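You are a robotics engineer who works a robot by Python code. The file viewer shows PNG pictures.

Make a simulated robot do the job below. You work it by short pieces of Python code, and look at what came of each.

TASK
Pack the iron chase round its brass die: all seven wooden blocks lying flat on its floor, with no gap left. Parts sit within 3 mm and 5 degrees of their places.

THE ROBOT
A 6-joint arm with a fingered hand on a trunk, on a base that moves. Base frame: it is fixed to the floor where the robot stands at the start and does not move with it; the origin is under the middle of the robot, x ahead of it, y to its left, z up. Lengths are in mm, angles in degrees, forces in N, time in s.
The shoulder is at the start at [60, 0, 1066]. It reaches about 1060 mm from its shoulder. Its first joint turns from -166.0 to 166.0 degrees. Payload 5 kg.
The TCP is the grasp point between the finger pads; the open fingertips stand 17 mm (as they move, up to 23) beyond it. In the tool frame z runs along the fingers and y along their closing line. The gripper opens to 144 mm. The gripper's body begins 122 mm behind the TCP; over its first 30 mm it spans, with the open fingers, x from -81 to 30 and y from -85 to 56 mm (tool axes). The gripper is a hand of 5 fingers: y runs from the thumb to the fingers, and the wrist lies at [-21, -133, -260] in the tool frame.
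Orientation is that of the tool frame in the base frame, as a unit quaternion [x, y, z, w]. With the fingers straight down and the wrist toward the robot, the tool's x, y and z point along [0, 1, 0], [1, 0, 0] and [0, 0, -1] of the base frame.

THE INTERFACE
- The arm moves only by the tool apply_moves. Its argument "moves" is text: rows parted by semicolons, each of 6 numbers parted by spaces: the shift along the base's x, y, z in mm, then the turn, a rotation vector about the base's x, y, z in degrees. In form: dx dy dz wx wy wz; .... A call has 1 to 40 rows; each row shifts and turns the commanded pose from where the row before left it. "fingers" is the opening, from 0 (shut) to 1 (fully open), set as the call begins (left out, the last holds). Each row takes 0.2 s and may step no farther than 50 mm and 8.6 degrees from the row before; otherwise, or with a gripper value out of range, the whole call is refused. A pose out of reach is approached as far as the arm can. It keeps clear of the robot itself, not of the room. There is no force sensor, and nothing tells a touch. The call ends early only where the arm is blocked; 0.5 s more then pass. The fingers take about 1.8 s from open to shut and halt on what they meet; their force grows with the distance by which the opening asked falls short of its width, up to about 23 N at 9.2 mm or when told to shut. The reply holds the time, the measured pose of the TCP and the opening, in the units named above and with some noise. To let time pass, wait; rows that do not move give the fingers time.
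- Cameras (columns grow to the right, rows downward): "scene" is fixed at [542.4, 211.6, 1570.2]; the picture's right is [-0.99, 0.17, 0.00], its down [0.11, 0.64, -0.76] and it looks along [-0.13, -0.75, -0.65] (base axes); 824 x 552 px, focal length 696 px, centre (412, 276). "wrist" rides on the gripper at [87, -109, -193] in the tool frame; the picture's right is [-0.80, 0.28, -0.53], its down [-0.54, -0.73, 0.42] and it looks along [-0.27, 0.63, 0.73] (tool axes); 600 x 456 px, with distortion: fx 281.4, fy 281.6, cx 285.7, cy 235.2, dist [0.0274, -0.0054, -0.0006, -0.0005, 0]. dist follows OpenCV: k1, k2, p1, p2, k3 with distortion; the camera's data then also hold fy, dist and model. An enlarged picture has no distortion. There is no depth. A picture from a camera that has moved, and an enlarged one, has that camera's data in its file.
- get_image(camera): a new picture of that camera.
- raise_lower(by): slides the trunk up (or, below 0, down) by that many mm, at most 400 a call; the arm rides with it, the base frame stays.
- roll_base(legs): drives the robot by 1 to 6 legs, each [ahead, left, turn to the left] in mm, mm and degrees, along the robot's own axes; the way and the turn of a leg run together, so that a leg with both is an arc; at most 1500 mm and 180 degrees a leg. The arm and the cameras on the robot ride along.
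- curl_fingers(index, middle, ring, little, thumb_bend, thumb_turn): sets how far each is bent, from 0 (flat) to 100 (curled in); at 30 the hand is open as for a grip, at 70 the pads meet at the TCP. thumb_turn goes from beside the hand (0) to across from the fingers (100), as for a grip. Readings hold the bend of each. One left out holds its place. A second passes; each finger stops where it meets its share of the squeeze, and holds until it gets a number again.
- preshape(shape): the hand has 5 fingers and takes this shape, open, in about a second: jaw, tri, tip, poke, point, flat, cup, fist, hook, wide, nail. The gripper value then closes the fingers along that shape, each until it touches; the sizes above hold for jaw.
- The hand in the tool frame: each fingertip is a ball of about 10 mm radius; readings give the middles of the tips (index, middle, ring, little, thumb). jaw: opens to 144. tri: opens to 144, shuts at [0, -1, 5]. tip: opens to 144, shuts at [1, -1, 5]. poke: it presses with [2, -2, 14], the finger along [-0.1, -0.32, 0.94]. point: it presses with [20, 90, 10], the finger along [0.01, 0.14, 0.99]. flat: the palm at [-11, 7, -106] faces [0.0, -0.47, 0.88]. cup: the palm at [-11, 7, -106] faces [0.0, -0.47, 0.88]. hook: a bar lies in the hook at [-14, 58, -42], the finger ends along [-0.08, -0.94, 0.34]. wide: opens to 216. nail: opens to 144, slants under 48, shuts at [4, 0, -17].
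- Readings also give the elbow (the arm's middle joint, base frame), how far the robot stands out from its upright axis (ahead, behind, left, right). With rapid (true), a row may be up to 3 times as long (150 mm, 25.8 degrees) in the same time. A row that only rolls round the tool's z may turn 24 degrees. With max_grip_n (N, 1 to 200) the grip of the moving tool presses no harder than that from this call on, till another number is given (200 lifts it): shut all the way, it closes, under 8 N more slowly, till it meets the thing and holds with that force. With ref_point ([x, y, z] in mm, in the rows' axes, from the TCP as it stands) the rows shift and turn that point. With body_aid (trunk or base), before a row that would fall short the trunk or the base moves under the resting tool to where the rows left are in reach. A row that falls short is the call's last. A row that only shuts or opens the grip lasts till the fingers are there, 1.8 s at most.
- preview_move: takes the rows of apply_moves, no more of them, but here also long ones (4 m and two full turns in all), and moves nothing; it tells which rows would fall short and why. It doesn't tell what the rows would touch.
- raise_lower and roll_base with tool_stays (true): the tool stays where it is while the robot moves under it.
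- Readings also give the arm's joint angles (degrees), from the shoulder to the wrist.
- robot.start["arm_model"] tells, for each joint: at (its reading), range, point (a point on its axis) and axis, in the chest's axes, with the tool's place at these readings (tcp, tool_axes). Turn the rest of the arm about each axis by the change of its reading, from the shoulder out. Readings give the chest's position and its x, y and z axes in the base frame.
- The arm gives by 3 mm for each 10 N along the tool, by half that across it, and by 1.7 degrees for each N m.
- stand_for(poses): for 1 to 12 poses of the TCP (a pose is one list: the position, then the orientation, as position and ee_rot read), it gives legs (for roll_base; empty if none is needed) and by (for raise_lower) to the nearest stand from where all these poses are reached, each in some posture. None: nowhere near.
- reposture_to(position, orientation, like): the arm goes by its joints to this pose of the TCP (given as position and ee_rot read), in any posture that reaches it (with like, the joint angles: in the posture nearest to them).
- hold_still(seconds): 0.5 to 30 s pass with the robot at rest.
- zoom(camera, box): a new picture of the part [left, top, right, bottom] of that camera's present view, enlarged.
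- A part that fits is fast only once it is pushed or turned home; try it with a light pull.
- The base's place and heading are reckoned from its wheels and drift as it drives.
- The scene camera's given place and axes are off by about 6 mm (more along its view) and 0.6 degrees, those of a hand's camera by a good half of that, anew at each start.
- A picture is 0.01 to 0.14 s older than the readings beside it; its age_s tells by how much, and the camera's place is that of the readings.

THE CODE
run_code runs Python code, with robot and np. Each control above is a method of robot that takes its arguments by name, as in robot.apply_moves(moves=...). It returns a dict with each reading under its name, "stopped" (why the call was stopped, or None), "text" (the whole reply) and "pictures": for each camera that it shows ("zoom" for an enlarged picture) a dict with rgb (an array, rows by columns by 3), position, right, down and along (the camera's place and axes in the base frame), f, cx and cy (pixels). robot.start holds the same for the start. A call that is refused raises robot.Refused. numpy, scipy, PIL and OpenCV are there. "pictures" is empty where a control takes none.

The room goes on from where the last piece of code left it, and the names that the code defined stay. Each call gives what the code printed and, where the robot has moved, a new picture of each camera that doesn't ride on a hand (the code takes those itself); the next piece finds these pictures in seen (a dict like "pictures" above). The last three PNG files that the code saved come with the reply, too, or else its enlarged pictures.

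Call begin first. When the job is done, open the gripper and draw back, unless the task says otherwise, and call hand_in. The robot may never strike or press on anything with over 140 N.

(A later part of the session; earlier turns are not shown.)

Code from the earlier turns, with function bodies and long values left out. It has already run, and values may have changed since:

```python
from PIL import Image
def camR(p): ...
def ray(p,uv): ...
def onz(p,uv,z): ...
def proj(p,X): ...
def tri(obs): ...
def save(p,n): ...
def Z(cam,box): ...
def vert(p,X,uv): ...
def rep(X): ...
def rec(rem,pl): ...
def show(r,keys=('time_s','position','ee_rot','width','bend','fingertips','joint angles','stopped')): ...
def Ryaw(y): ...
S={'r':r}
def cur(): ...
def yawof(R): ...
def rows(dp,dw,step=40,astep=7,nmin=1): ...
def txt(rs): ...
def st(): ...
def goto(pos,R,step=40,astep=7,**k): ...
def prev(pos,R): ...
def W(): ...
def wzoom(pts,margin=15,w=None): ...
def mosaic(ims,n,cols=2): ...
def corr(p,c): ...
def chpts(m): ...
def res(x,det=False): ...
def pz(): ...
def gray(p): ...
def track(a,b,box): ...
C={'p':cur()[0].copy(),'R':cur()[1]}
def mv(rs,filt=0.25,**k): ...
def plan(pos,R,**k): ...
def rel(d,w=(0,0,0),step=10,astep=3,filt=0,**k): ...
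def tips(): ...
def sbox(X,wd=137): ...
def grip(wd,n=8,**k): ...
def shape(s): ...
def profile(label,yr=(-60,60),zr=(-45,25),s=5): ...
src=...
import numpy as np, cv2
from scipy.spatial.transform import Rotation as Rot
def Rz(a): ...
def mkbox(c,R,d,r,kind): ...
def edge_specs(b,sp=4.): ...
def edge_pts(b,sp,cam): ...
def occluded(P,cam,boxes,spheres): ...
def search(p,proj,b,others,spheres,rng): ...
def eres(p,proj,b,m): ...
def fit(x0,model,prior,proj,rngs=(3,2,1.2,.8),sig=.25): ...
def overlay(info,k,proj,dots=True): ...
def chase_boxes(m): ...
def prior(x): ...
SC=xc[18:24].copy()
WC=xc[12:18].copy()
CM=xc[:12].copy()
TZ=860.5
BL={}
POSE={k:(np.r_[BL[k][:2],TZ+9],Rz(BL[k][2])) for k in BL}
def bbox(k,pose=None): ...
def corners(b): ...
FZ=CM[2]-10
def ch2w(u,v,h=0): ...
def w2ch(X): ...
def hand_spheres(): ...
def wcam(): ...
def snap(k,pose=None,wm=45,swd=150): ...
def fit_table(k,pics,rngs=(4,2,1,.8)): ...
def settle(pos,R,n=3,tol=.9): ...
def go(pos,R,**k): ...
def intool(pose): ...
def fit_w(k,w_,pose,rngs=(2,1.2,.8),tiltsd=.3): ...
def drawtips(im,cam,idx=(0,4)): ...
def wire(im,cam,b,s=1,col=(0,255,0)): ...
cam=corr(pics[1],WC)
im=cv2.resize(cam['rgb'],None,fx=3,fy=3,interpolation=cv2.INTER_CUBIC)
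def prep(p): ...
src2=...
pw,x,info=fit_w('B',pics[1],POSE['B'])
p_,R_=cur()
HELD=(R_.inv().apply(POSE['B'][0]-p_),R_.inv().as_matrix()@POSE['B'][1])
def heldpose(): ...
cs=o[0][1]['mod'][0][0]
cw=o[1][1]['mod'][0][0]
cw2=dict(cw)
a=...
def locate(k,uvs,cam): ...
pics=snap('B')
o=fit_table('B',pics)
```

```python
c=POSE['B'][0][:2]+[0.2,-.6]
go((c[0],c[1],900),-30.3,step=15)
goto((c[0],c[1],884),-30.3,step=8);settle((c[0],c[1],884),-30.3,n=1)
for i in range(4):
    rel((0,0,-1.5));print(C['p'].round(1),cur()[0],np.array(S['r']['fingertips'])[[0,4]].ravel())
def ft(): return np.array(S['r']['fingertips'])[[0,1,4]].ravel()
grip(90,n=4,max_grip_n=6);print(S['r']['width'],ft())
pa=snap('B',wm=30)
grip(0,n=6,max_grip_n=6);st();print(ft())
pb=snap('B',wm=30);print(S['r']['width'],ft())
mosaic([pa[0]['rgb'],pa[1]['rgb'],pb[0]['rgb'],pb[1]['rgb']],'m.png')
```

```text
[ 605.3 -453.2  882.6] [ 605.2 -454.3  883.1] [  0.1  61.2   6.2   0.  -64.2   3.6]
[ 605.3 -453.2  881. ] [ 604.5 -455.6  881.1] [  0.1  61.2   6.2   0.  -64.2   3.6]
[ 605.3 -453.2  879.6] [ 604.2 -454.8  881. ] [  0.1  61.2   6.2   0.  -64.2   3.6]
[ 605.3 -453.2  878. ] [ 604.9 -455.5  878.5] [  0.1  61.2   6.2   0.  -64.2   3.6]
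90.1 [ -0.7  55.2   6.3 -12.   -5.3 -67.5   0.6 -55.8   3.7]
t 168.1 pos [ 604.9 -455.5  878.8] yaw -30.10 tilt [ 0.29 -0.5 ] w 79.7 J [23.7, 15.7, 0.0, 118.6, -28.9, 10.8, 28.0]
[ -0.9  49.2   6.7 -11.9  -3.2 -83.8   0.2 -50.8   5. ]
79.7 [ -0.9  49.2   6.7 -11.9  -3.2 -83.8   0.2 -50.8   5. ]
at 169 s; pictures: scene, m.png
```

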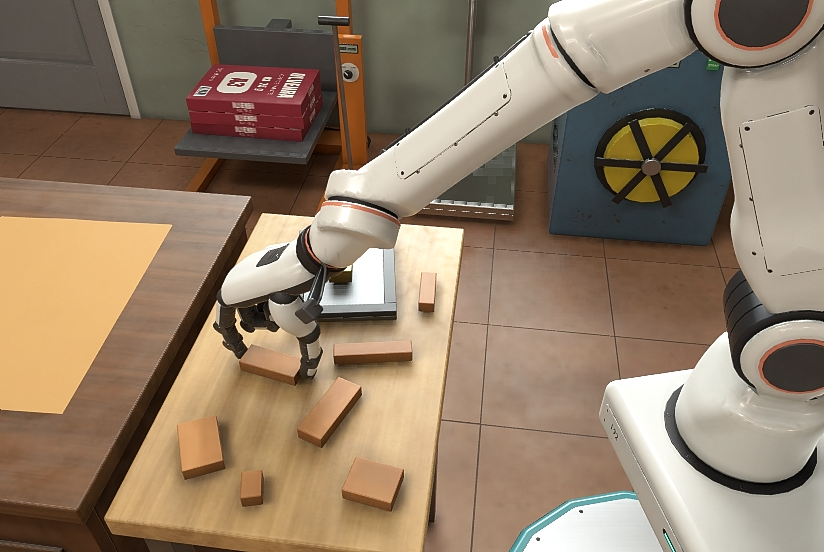

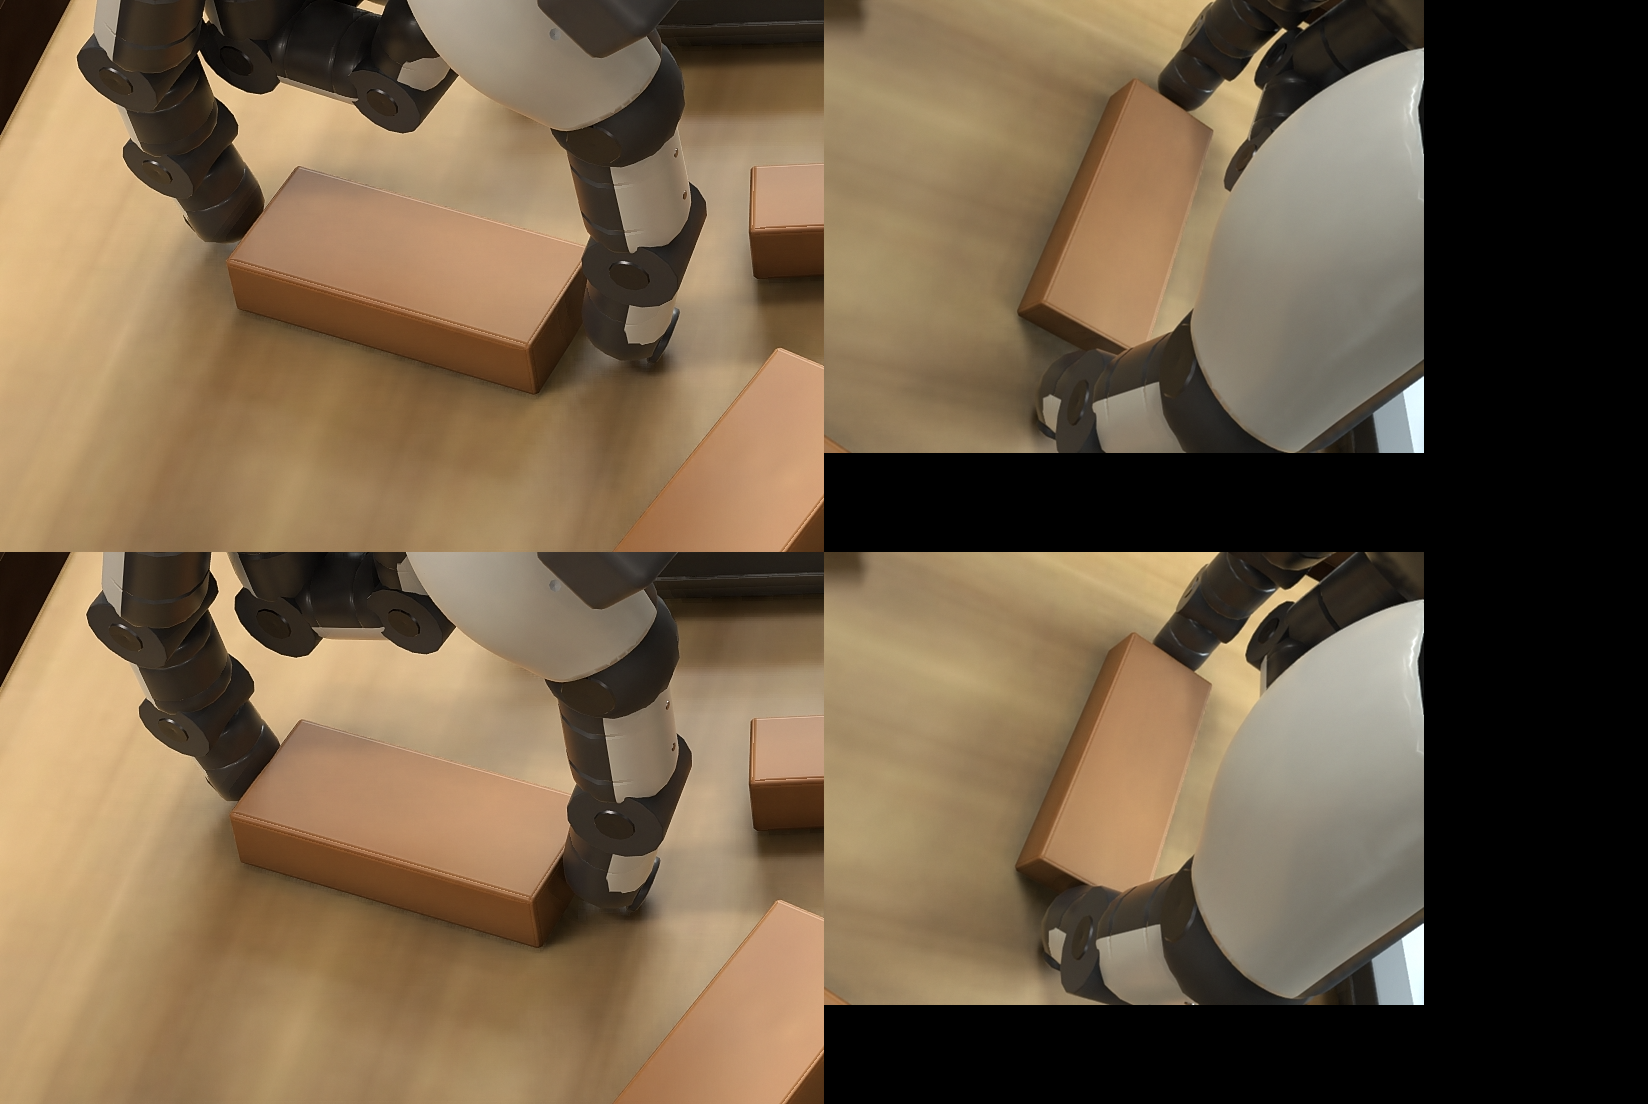

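```python
ims=[]
for i in range(4):
    rel((0,0,2));print(cur()[0],S['r']['width'],ft())
    if i in(1,3):
        pb=snap('B',wm=30);ims+=[pb[0]['rgb'],pb[1]['rgb']];print(' ',S['r']['width'],ft())
mosaic(ims,'m.png')
```

```text
[ 605.9 -454.8  879. ] 79.6 [ -0.9  49.2   6.7 -11.9  -3.2 -83.8   0.2 -50.8   5. ]
[ 603.3 -454.5  882.6] 79.6 [ -0.9  49.2   6.7 -11.9  -3.2 -83.8   0.2 -50.8   5. ]
  79.6 [ -0.9  49.2   6.7 -11.9  -3.2 -83.8   0.2 -50.8   5. ]
[ 603.8 -454.5  885.1] 79.6 [ -0.9  49.2   6.7 -11.9  -3.2 -83.8   0.2 -50.8   5. ]
[ 605.1 -454.7  884.7] 79.6 [ -0.9  49.2   6.7 -11.9  -3.2 -83.8   0.2 -50.8   5. ]
  79.6 [ -0.9  49.2   6.7 -11.9  -3.2 -83.8   0.2 -50.8   5. ]
at 172 s; pictures: scene, m.png
```

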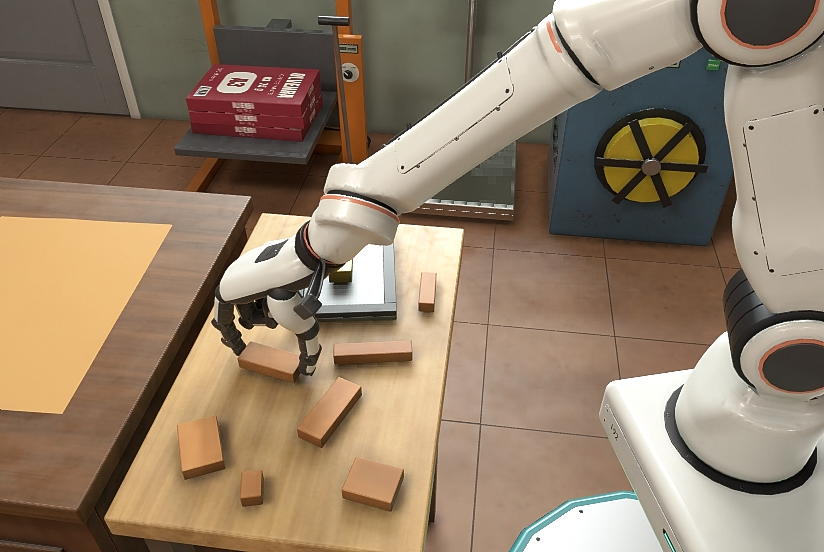

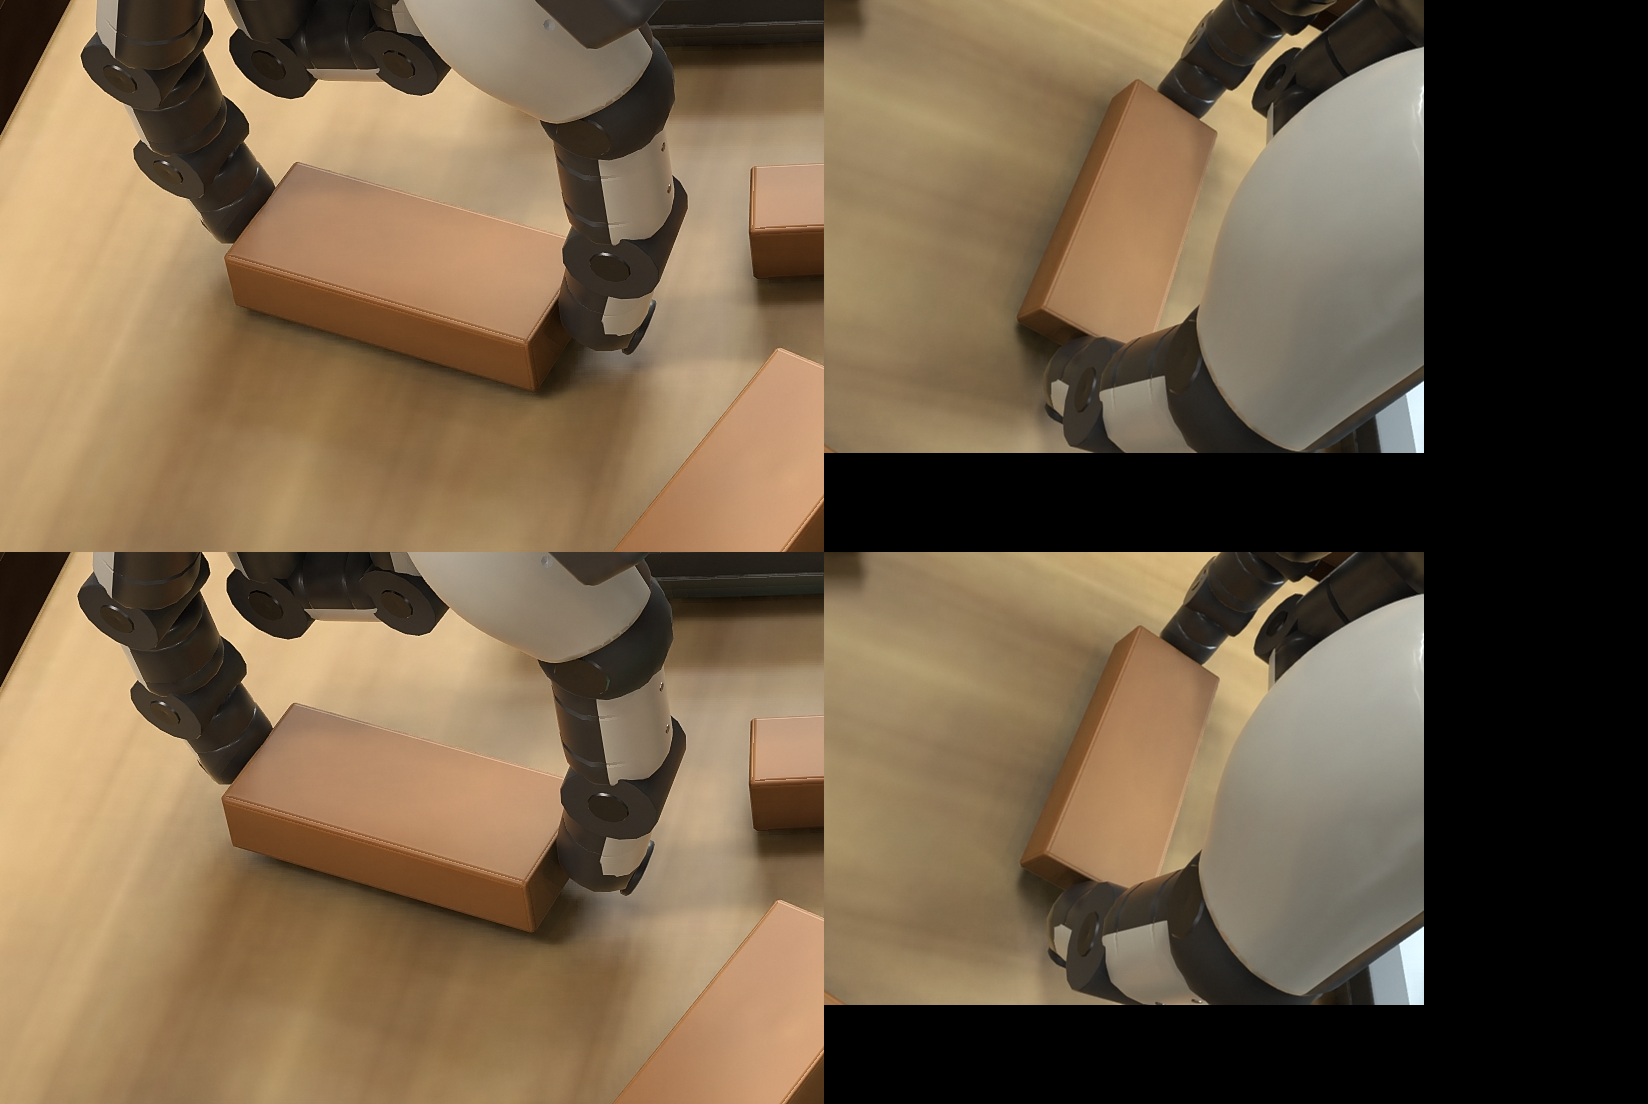

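```python
PLACED=[]
def eul(R,k=None):
    a=np.degrees(np.arctan2(R[1,0],R[0,0]));n=Rz(CM[3]).T@R[:,2]
    return a,np.degrees(n[:2])
def measure(k,pose,pics=None,rngs=(3,1.5,1,.8),chase=True,show=True,tsd=4,wm=45):
    if pics is None: pics=snap(k,pose,wm=wm)
    s_,w_=pics;c,R=pose;sph=hand_spheres();cs=corr(s_,SC);cw=corr(w_,WC)
    CB=chase_boxes(CM);oth=[bbox(j) for j in POSE if j!=k]
    P_=lambda x:(c+x[:3],Rot.from_rotvec(x[3:6],degrees=True).as_matrix()@R)
    def model(x):
        B=[bbox(k,P_(x))]+CB+oth
        return [(cs,B,[0],sph),(corr(cw,x[6:12]),B,range(6) if chase else [0],sph)]
    x,info=fit(np.zeros(12),model,lambda x:x/[5,5,5,tsd,tsd,4,1.2,1.2,1.2,.2,.2,.2],proj,rngs=rngs)
    po=P_(x);a,t=eul(po[1]);q=w2ch(po[0])
    print(k,'uvh',(q-[0,0,9]).round(2),'ang %.2f'%((a-CM[3]+45)%90-45),'lean(u,v)',t.round(2),'sd',info['sd'][:6].round(2),'wcorr',x[6:].round(2),'med',[np.median(np.abs(r_[0])).round(2) for r_ in info['raw'] if len(r_)],'n',[len(r_[0]) for r_ in info['raw'] if len(r_)])
    if show: mosaic([overlay(info,0,proj)[50:503,112:712],overlay(info,1,proj)],'m.png')
    S['pics']=pics;S['info']=info
    return po
def sethold(po):
    global HELD
    HELD=intool(po);print('in tool',HELD[0].round(2),Rot.from_matrix(HELD[1]).as_euler('xyz',degrees=True).round(2))
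po=measure('B',(POSE['B'][0]+[-1,0,5],POSE['B'][1]),chase=False);sethold(po)
robot.hold_still(seconds=5)
po=measure('B',po,chase=False);sethold(po)
```

```text
B uvh [152.27 274.22  -1.58] ang -22.75 lean(u,v) [0.35 0.29] sd [0.18 0.98 1.02 0.46 0.44 0.26] wcorr [ 0.5   1.06 -0.31  0.14 -0.06 -0.01] med [np.float64(0.09), np.float64(0.1)] n [79, 69]
in tool [ 1.71 -1.99  9.63] [-179.88    0.71  -89.48]
B uvh [152.28 274.3   -1.49] ang -22.78 lean(u,v) [0.41 0.28] sd [0.19 0.98 1.02 0.46 0.45 0.27] wcorr [ 0.45  1.04 -0.33  0.14 -0.06 -0.03] med [np.float64(0.09), np.float64(0.09)] n [79, 70]
in tool [ 1.79 -2.    9.54] [-179.86    0.77  -89.46]
at 178 s; pictures: scene, m.png
```

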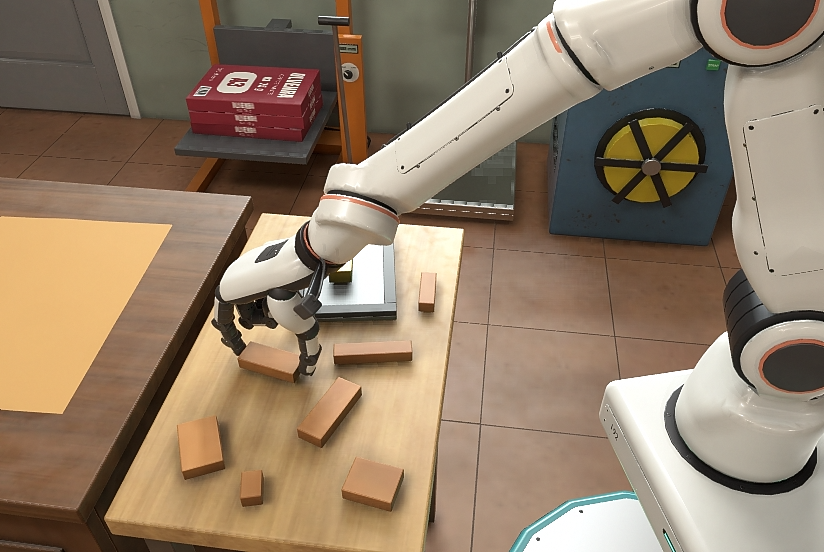

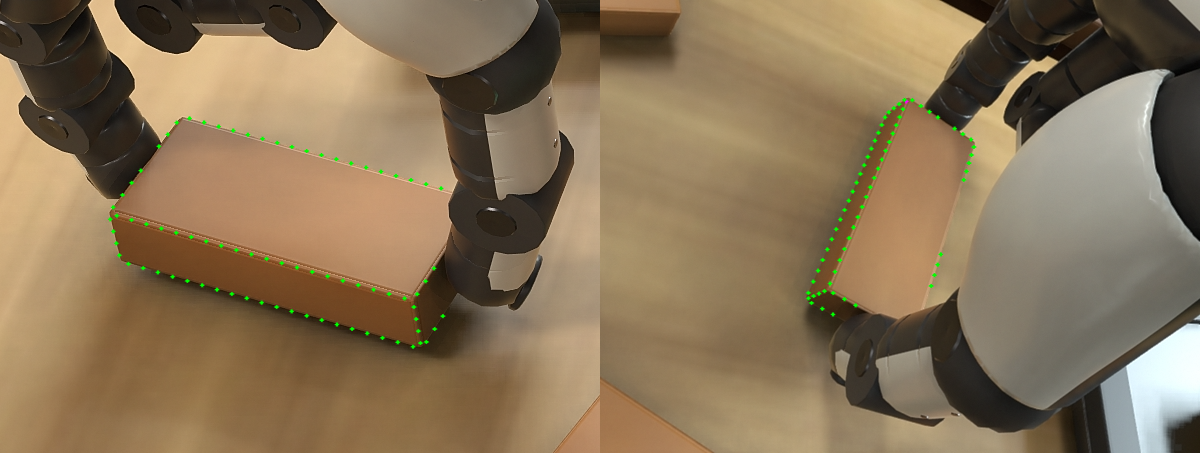

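```python
def target(u,v,h,ang,lean=(0,0)):
    Rl=Rot.from_rotvec([-lean[1],lean[0],0],degrees=True).as_matrix()
    return ch2w(u,v,h+9),Rz(CM[3])@Rl@Rz(ang)
def tcp_for(tp):
    Rt=Rot.from_matrix(tp[1]@HELD[1].T);return tp[0]-Rt.apply(HELD[0]),Rt
def correct(po,tp,step=6,gain=1.):
    """move the held block from measured pose po to tp"""
    p,R=cur();dR=Rot.from_matrix(tp[1]@po[1].T);w=dR.as_rotvec(degrees=True)*gain
    dR=Rot.from_rotvec(w,degrees=True)
    d=(tp[0]-po[0])*gain+dR.apply(p-po[0])-(p-po[0])
    rel(d,w,step=step,astep=2);return heldpose()
rel((0,0,45),step=6);print(S['r']['width'])
tp=target(104,93,32,90);p_,R_=tcp_for(tp)
goto(p_+[0,0,10],R_,step=14,astep=4);print(S['r']['width']);settle(p_,R_,n=1);st()
po=measure('B',heldpose(),rngs=(5,3,1.5,.8));sethold(po)
```

```text
79.6
79.0
t 184.1 pos [ 529.  -626.8  917.3] yaw -97.45 tilt [ 0.18 -0.82] w 79.0 J [29.8, 23.2, 0.0, 101.2, -63.1, 58.5, 81.8]
B uvh [105.1   91.09  30.92] ang -0.43 lean(u,v) [-0.   -0.31] sd [0.1  0.28 0.3  0.41 0.63 0.15] wcorr [ 1.5   0.26  0.27  0.09 -0.05  0.14] med [np.float64(0.1), np.float64(0.09)] n [40, 74]
in tool [ 3.45 -0.59  9.37] [-179.71    1.1   -89.09]
at 185 s; pictures: scene, m.png
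```

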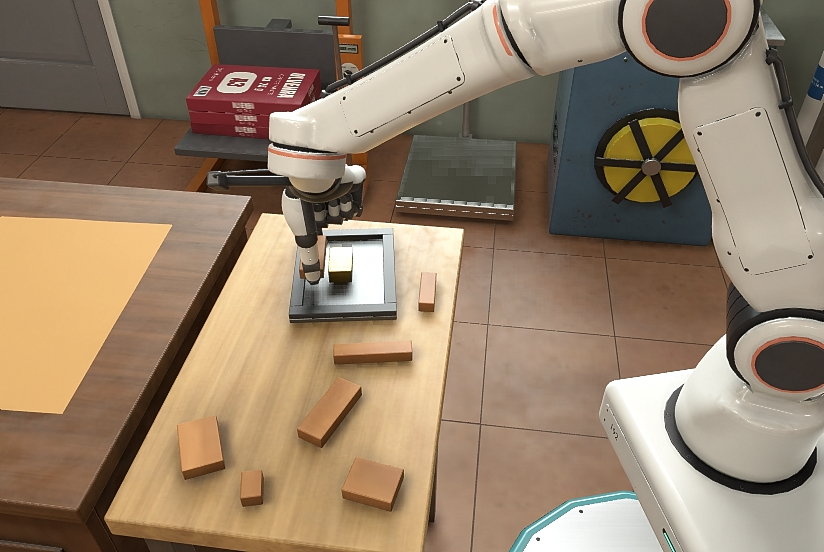

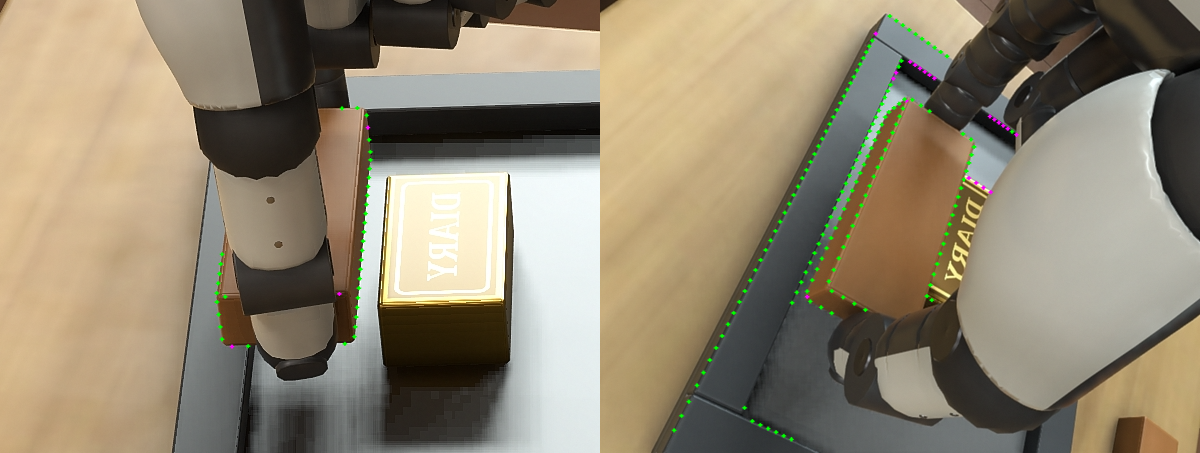

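```python
po=correct(po,target(103.3,93,14,90),step=4)
po=measure('B',po,rngs=(2,1.2,.8),show=False);sethold(po)
po=correct(po,target(101.6,93,13,90))
po=measure('B',po,rngs=(2,1.2,.8));sethold(po)
```

```text
B uvh [103.75  94.27  13.5 ] ang 0.44 lean(u,v) [0.23 0.44] sd [0.09 0.28 0.31 0.43 0.61 0.15] wcorr [ 1.02  0.75  0.56  0.08 -0.09  0.1 ] med [np.float64(0.08), np.float64(0.1)] n [39, 73]
in tool [ 2.34 -0.96  9.97] [-179.68    0.82  -89.51]
B uvh [101.79  92.26  14.48] ang -0.28 lean(u,v) [ 0.28 -0.08] sd [0.13 0.28 0.35 0.44 0.68 0.19] wcorr [-0.24 -0.17  0.07 -0.02  0.09  0.07] med [np.float64(0.09), np.float64(0.09)] n [24, 73]
in tool [ 1.93 -1.53  9.6 ] [-179.08    0.84  -89.25]
at 188 s; pictures: scene, m.png
```

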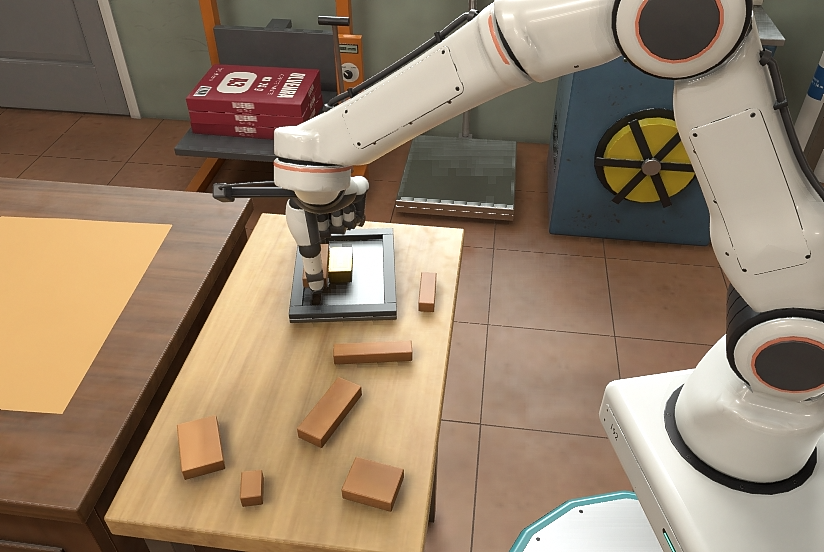

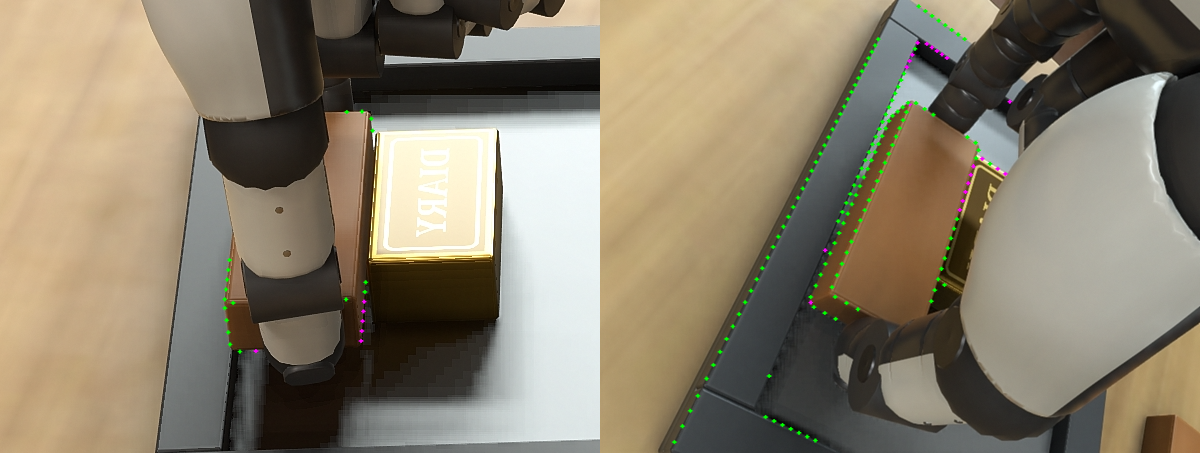

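```python
po=correct(po,target(101.3,92.5,6.5,90),step=2)
po=measure('B',po,rngs=(2,1.2,.8));sethold(po);st()
```

```text
B uvh [101.25  93.19   6.84] ang 0.07 lean(u,v) [ 0.76 -0.38] sd [0.16 0.3  0.36 0.45 0.73 0.26] wcorr [0.36 0.51 1.01 0.06 0.06 0.08] med [np.float64(0.11), np.float64(0.11)] n [22, 53]
in tool [ 1.47 -1.41  9.94] [-178.74    0.92  -89.02]
t 189.4 pos [ 527.2 -625.6  893.3] yaw -96.88 tilt [ 0.42 -0.6 ] w 78.0 J [30.0, 24.5, 0.0, 103.3, -64.3, 55.0, 85.8]
at 189 s; pictures: scene, m.png
```

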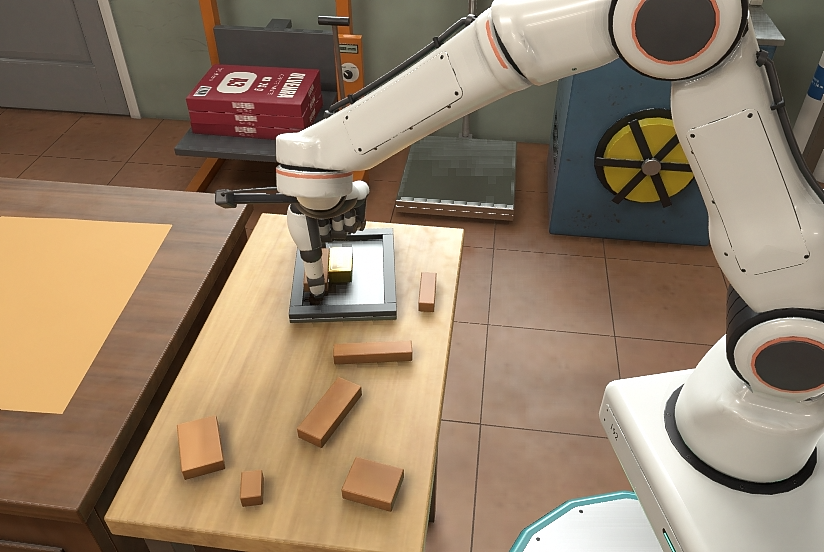

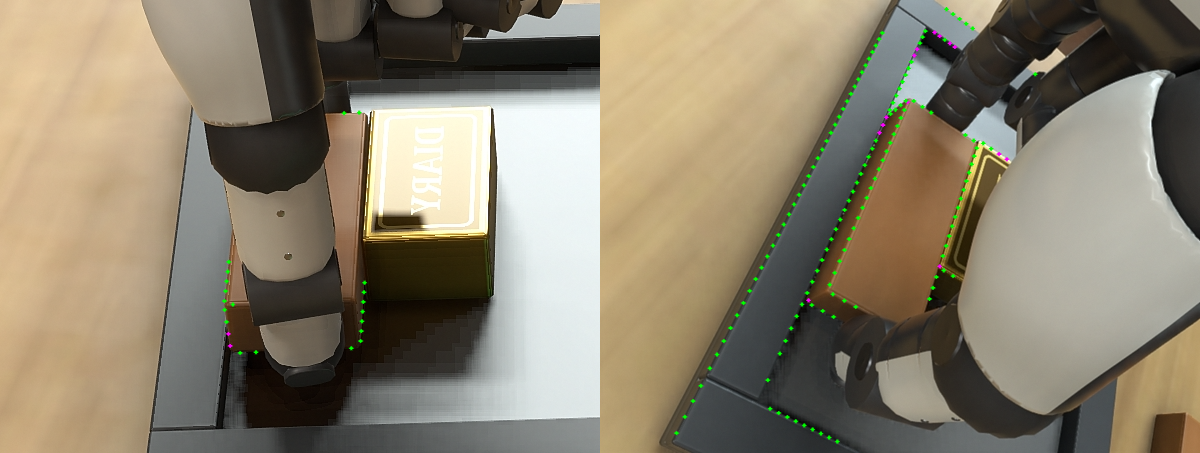

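```python
po=correct(po,target(101.7,92.3,0.8,90,lean=(.5,0)),step=2);st()
grip(95,n=5);st()
rel((0,0,40),step=8)
POSE['B']=target(101.7,92.3,0,90);PLACED.append('B')
goto(cur()[0]+[-90,-40,20],-60,step=20)
def survey(keys=None,rngs=(2.5,1.2,.8),show=True):
    keys=keys or PLACED;S['r']=robot.hold_still(seconds=.5)
    z=Z('scene',(273,222,423,327));prep(z);cs=corr(z,SC);sph=hand_spheres()
    a0=[np.degrees(np.arctan2(POSE[k][1][1,0],POSE[k][1][0,0])) for k in keys];n=len(keys)
    P_=lambda x,i:(np.r_[POSE[keys[i]][0][:2]+x[3*i:3*i+2],FZ+9],Rz(a0[i]+x[3*i+2]))
    def model(x):
        m=CM.copy();m[[0,1,3]]+=x[3*n:3*n+3];m[[7,8]]+=x[3*n+3:]
        return [(cs,[bbox(k,P_(x,i)) for i,k in enumerate(keys)]+chase_boxes(m),range(n+5),sph)]
    x,info=fit(np.zeros(3*n+5),model,lambda x:x/5,proj,rngs=rngs)
    new={k:P_(x,i) for i,k in enumerate(keys)};POSE.update(new)
    print('chase shift',x[3*n:3*n+3].round(2),'die',x[3*n+3:].round(2))
    for k in keys:
        q=w2ch(corners(bbox(k)));print(k,'u %.1f..%.1f v %.1f..%.1f'%(q[:,0].min(),q[:,0].max(),q[:,1].min(),q[:,1].max()),'ang %.2f'%((eul(POSE[k][1])[0]-CM[3]+45)%90-45))
    if show: Image.fromarray(overlay(info,0,proj)).save('a.png')
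    S['sv']=z
survey()
```

```text
t 190.5 pos [ 527.3 -624.6  886.9] yaw -96.89 tilt [ 0.74 -1.08] w 78.2 J [29.8, 24.9, 0.0, 103.9, -65.3, 54.0, 88.0]
t 192.5 pos [ 527.1 -624.8  886.4] yaw -96.89 tilt [ 0.61 -1.3 ] w 95.5 J [29.8, 24.9, 0.0, 104.0, -65.5, 54.0, 88.1]
chase shift [-0.03  0.03  0.01] die [-0.34 -0.24]
B u 83.5..119.6 v 51.0..134.6 ang 0.54
at 196 s; pictures: scene, a.png
```

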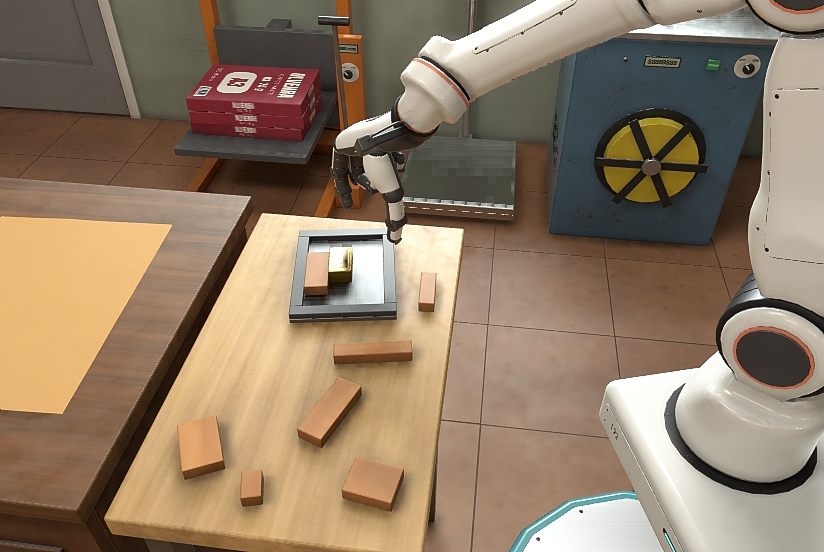

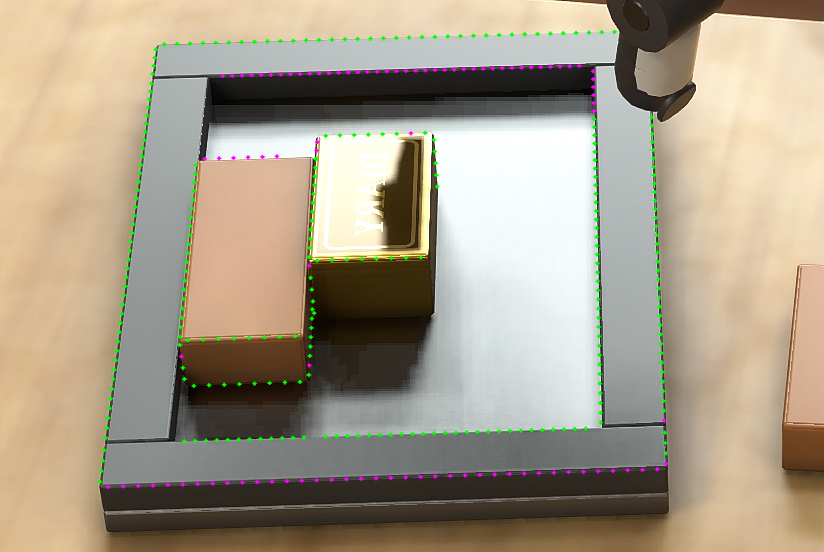

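```python
def approach(k,yaw,wd,shp,dz=0,off=(0,0),zt=878.8):
    c=POSE[k][0]
    if C['p'][2]<935: rel((0,0,940-C['p'][2]),step=15)
    if S['r']['shape']!=shp: shape(shp)
    goto((c[0],c[1],950),yaw,step=30,astep=6,fingers=wd/144)
    go((c[0],c[1],905),yaw,step=15)
    pics=snap(k);o=fit_table(k,pics)
    POSE[k]=(o[0][0][:3],Rz(o[0][0][3]))
    c=(o[0][0][:2]+o[1][0][:2])/2+Ryaw(yaw).apply([off[0],off[1],0])[:2]
    goto((c[0],c[1],885),yaw,step=7);settle((c[0],c[1],884),yaw,n=2,tol=1.2)
    rel((0,0,zt-cur()[0][2]),step=2.5);st()
def close_lift(k,w,N=6):
    grip(w+7,n=3,max_grip_n=N);grip(0,n=7,max_grip_n=N);st();print(ft())
    sethold(POSE[k])
    rel((0,0,3),step=1.5);rel((0,0,7),step=2);print(S['r']['width'],ft())
    po=measure(k,heldpose(),chase=False,rngs=(4,2,1.2,.8));sethold(po);return po
approach('E',-81.8,93,'tri',off=(-1,0))
pics=snap('E');o=fit_table('E',pics);print(intool((o[1][0][:3],Rz(o[1][0][3])))[0],ft())
```

```text
E [ 694.22 -333.62  869.5    99.83] 0.3 44
E [ 695.57 -333.51  869.49   98.07] 0.13 82
t 207.7 pos [ 693.3 -335.   877.7] yaw -82.32 tilt [-0.21 -0.24] w 93.0 J [-1.6, 34.3, 0.0, 89.8, -63.4, 70.5, 88.5]
E [ 694.33 -333.75  869.5    99.95] 0.29 38
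E [ 696.36 -334.04  869.49   98.3 ] 0.11 83
[ 3.28145351 -0.46470254  8.293446  ] [ 11.9  56.8   5.8 -11.1  56.6   5.6  -0.1 -57.7   4.2]
at 208 s; pictures: scene, m.png
```

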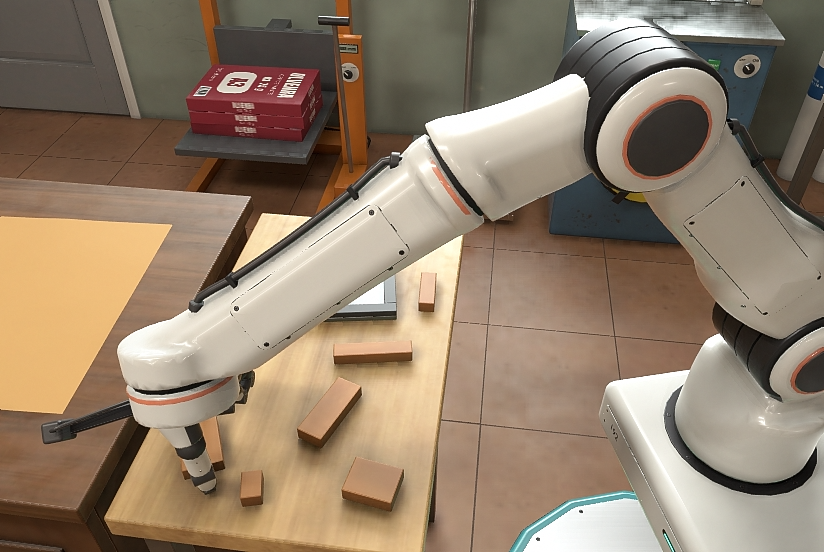

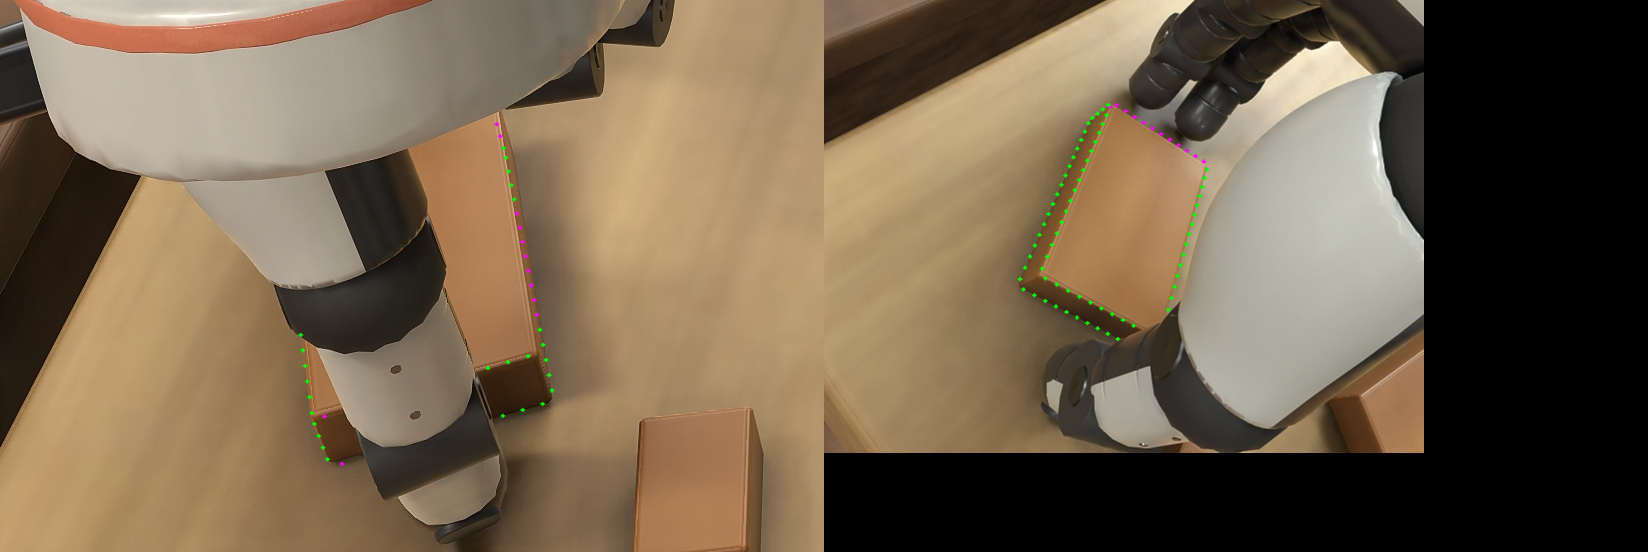

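```python
POSE['E']=(np.r_[BL['E'][:2],TZ+9],Rz(BL['E'][2]))
rel((1.2,.5,.9),(0,0,.4));st()
po=close_lift('E',71)
```

```text
t 208.7 pos [ 694.  -332.6  878.2] yaw -81.62 tilt [-0.33 -0.14] w 93.0 J [-1.7, 34.3, 0.0, 89.8, -63.4, 70.3, 88.1]
t 212.4 pos [ 693.9 -332.7  878.2] yaw -81.74 tilt [-0.33 -0.14] w 67.0 J [-1.7, 34.3, 0.0, 89.8, -63.5, 70.3, 88.2]
[ 13.1  43.9   5.5 -11.7  43.9   5.1   0.6 -44.9   3.5]
in tool [-0.4   1.42  8.7 ] [179.65   0.09 -89.96]
67.0 [ 13.1  43.9   5.5 -11.7  43.9   5.1   0.6 -44.9   3.5]
E uvh [224.73 403.21   2.71] ang 16.08 lean(u,v) [ 1.49 -0.07] sd [0.24 0.8  1.04 0.59 0.59 0.17] wcorr [ 0.69 -0.22  0.18 -0.04 -0.07  0.05] med [np.float64(0.1), np.float64(0.02)] n [40, 65]
in tool [-0.07  0.41  9.17] [-178.94    0.57  -89.9 ]
at 215 s; pictures: scene, m.png
```

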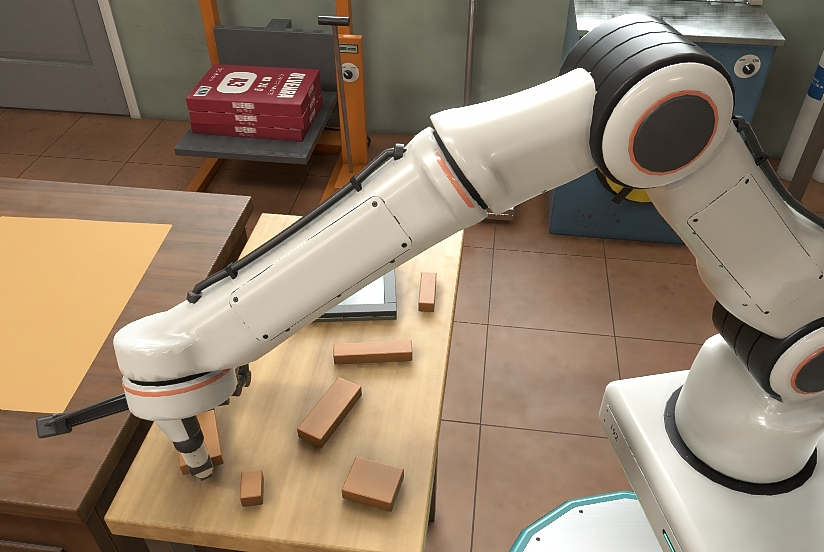

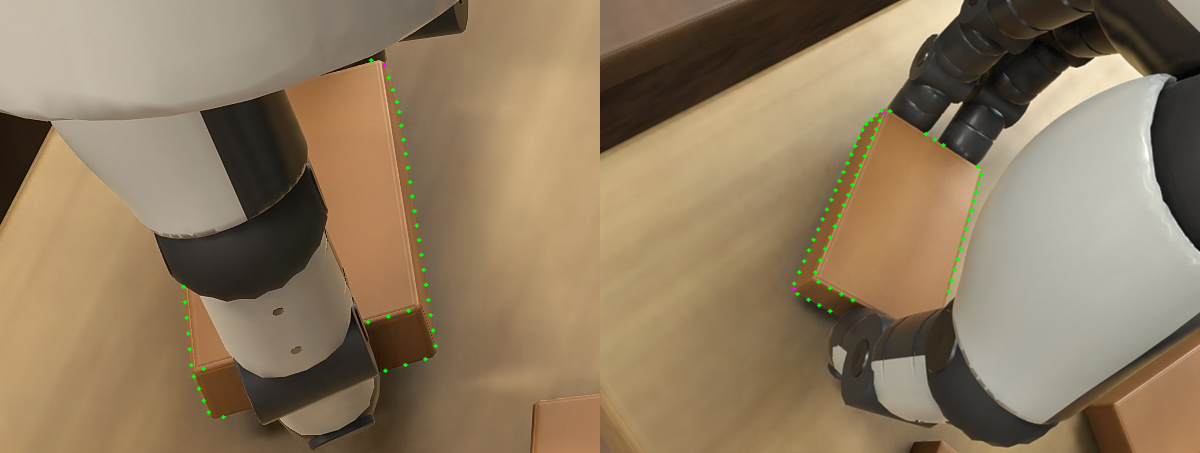

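```python
def carry(k,tp,up=45):
    rel((0,0,930-cur()[0][2]),step=6)
    p_,R_=tcp_for(tp)
    goto((p_[0],p_[1],max(930,p_[2])),R_,step=14,astep=4);print('w',S['r']['width'])
    goto(p_,R_,step=6);settle(p_,R_,n=1);st()
    po=measure(k,heldpose(),rngs=(5,3,1.5,.8));sethold(po);return po
po=carry('E',target(60,22.5,31,180))
```

```text
w 67.4
t 225.4 pos [ 478.  -689.3  915.8] yaw -7.87 tilt [1.11 0.82] w 67.4 J [59.6, 25.3, 0.0, 98.5, 34.9, 48.6, -97.0]
E uvh [57.7  24.34 30.29] ang 0.34 lean(u,v) [-0.27 -1.26] sd [0.16 0.22 0.2  0.3  0.34 0.31] wcorr [-0.54  0.31 -0.47 -0.   -0.02  0.03] med [np.float64(0.08), np.float64(0.18)] n [68, 72]
in tool [ 1.92 -2.35  8.68] [179.61   0.64 -90.12]
at 226 s; pictures: scene, m.png
```

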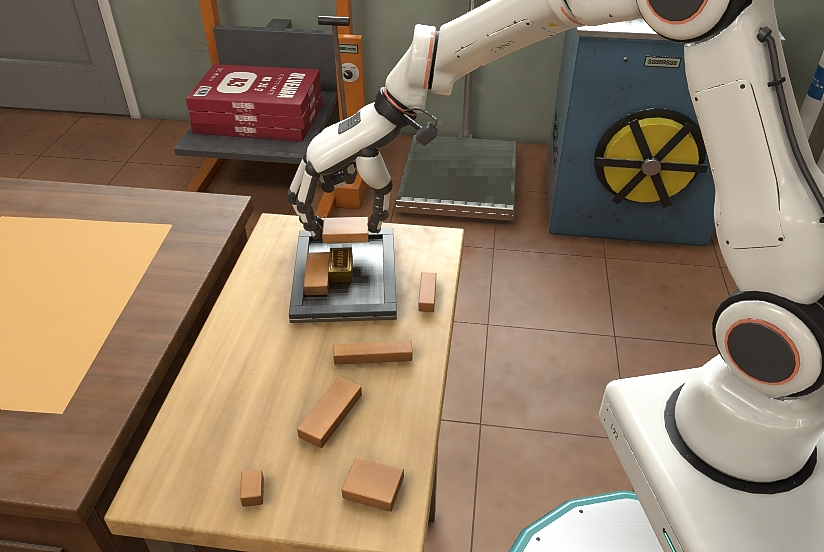

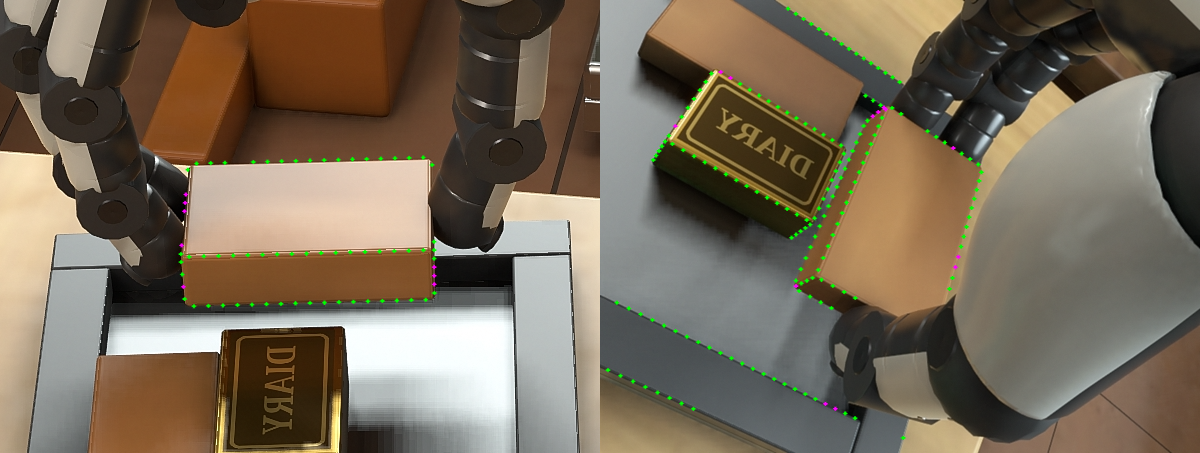

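```python
po=correct(po,target(60,22.2,14.5,180),step=4)
po=measure('E',po,rngs=(2,1.2,.8),show=False);sethold(po)
po=correct(po,target(60,24.5,13,180))
po=measure('E',po,rngs=(2,1.2,.8));sethold(po)
```

```text
E uvh [60.39 23.86 13.78] ang -0.16 lean(u,v) [-0.98  1.16] sd [0.15 0.24 0.34 0.58 0.53 0.31] wcorr [ 0.15 -0.47 -1.34 -0.08 -0.1  -0.05] med [np.float64(0.11), np.float64(0.1)] n [42, 62]
in tool [ 1.1  -2.52  9.47] [-179.03   -0.24  -89.94]
E uvh [60.51 17.91 10.58] ang 1.03 lean(u,v) [-3.76  4.21] sd [0.21 0.34 0.69 1.43 0.88 0.47] wcorr [ 0.45 -0.22 -0.42 -0.06 -0.16 -0.04] med [np.float64(0.29), np.float64(0.05)] n [41, 26]
in tool [-2.19 -0.39 12.27] [-174.84   -3.99  -91.19]
at 229 s; pictures: scene, m.png
```

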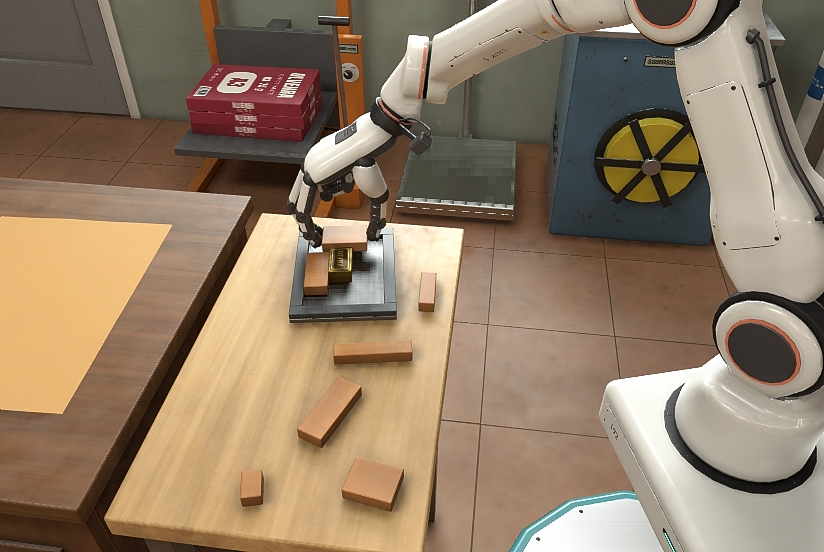

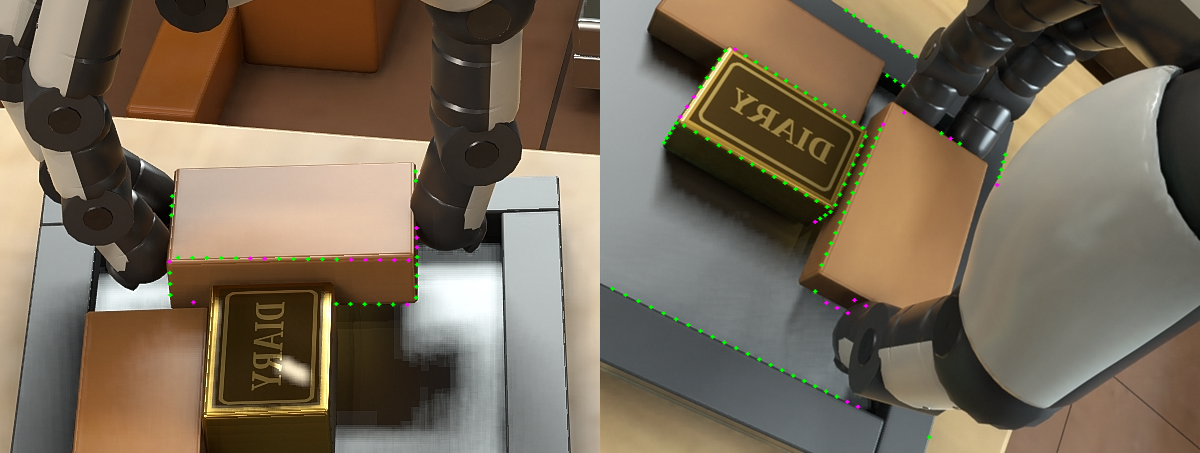

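```python
st();print('cmd',C['p'],w2ch(C['p']),w2ch(cur()[0]),ft());print(S['r']['text'])
HELD=(np.array([1.5,-2.4,9.0]),Rot.from_euler('xyz',[-179.7,.2,-90],degrees=True).as_matrix())
print(w2ch(heldpose()[0]))
po=measure('E',heldpose(),rngs=(4,2.5,1.5,.8),tsd=1.5);sethold(po)
```

```text
t 229.0 pos [ 478.9 -691.5  899.4] yaw -8.02 tilt [-0.18  0.91] w 65.9 J [58.9, 27.1, 0.0, 97.9, 34.4, 47.0, -95.7]
cmd [ 479.76504263 -690.85245286  899.64185378] [61.73311775 20.6745424  32.12184202] [60.96560147 19.91392764 31.87998824] [ 12.9  43.    6.  -12.2  43.3   6.   -0.3 -45.8   5. ]
time_s: 229.0
position: [478.9, -691.5, 899.4]
ee_rot: [0.755, 0.656, 0.004, -0.007]
width: 65.9
shape: tri
bend: [51.0, 52.0, 100.0, 100.0, 53.0, 100.0]
fingertips: [[12.9, 43.0, 6.0], [-12.2, 43.3, 6.0], [-34.9, -5.9, -93.6], [-51.9, -7.5, -101.3], [-0.3, -45.8, 5.0]]
joint angles: [58.9, 27.1, 0.0, 97.9, 34.4, 47.0, -95.7]
elbow: [159.5, -390.7, 1362.8]
trunk travel left (down, up): [-476.0, 114.0]
robot x, y, heading: [-2.1, -220.3, -0.1]
stands out: [572.0, 319.0, 319.0, 563.0]
chest position: [0.8, -221.3, 1066.3]
chest axes: [[1.0, -0.0013, -0.0006], [0.0013, 1.0, 0.0011], [0.0006, -0.0011, 1.0]]
[58.5207709  21.55502131 22.91675138]
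E uvh [60.28 23.76 12.84] ang -0.37 lean(u,v) [ 0.26 -0.05] sd [0.14 0.23 0.37 0.59 0.51 0.32] wcorr [ 0.5  -0.25 -0.47 -0.06 -0.14 -0.01] med [np.float64(0.08), np.float64(0.09)] n [41, 60]
in tool [ 3.67 -0.74 10.2 ] [-179.18   -0.05  -89.73]
at 229 s; pictures: scene, m.png
```

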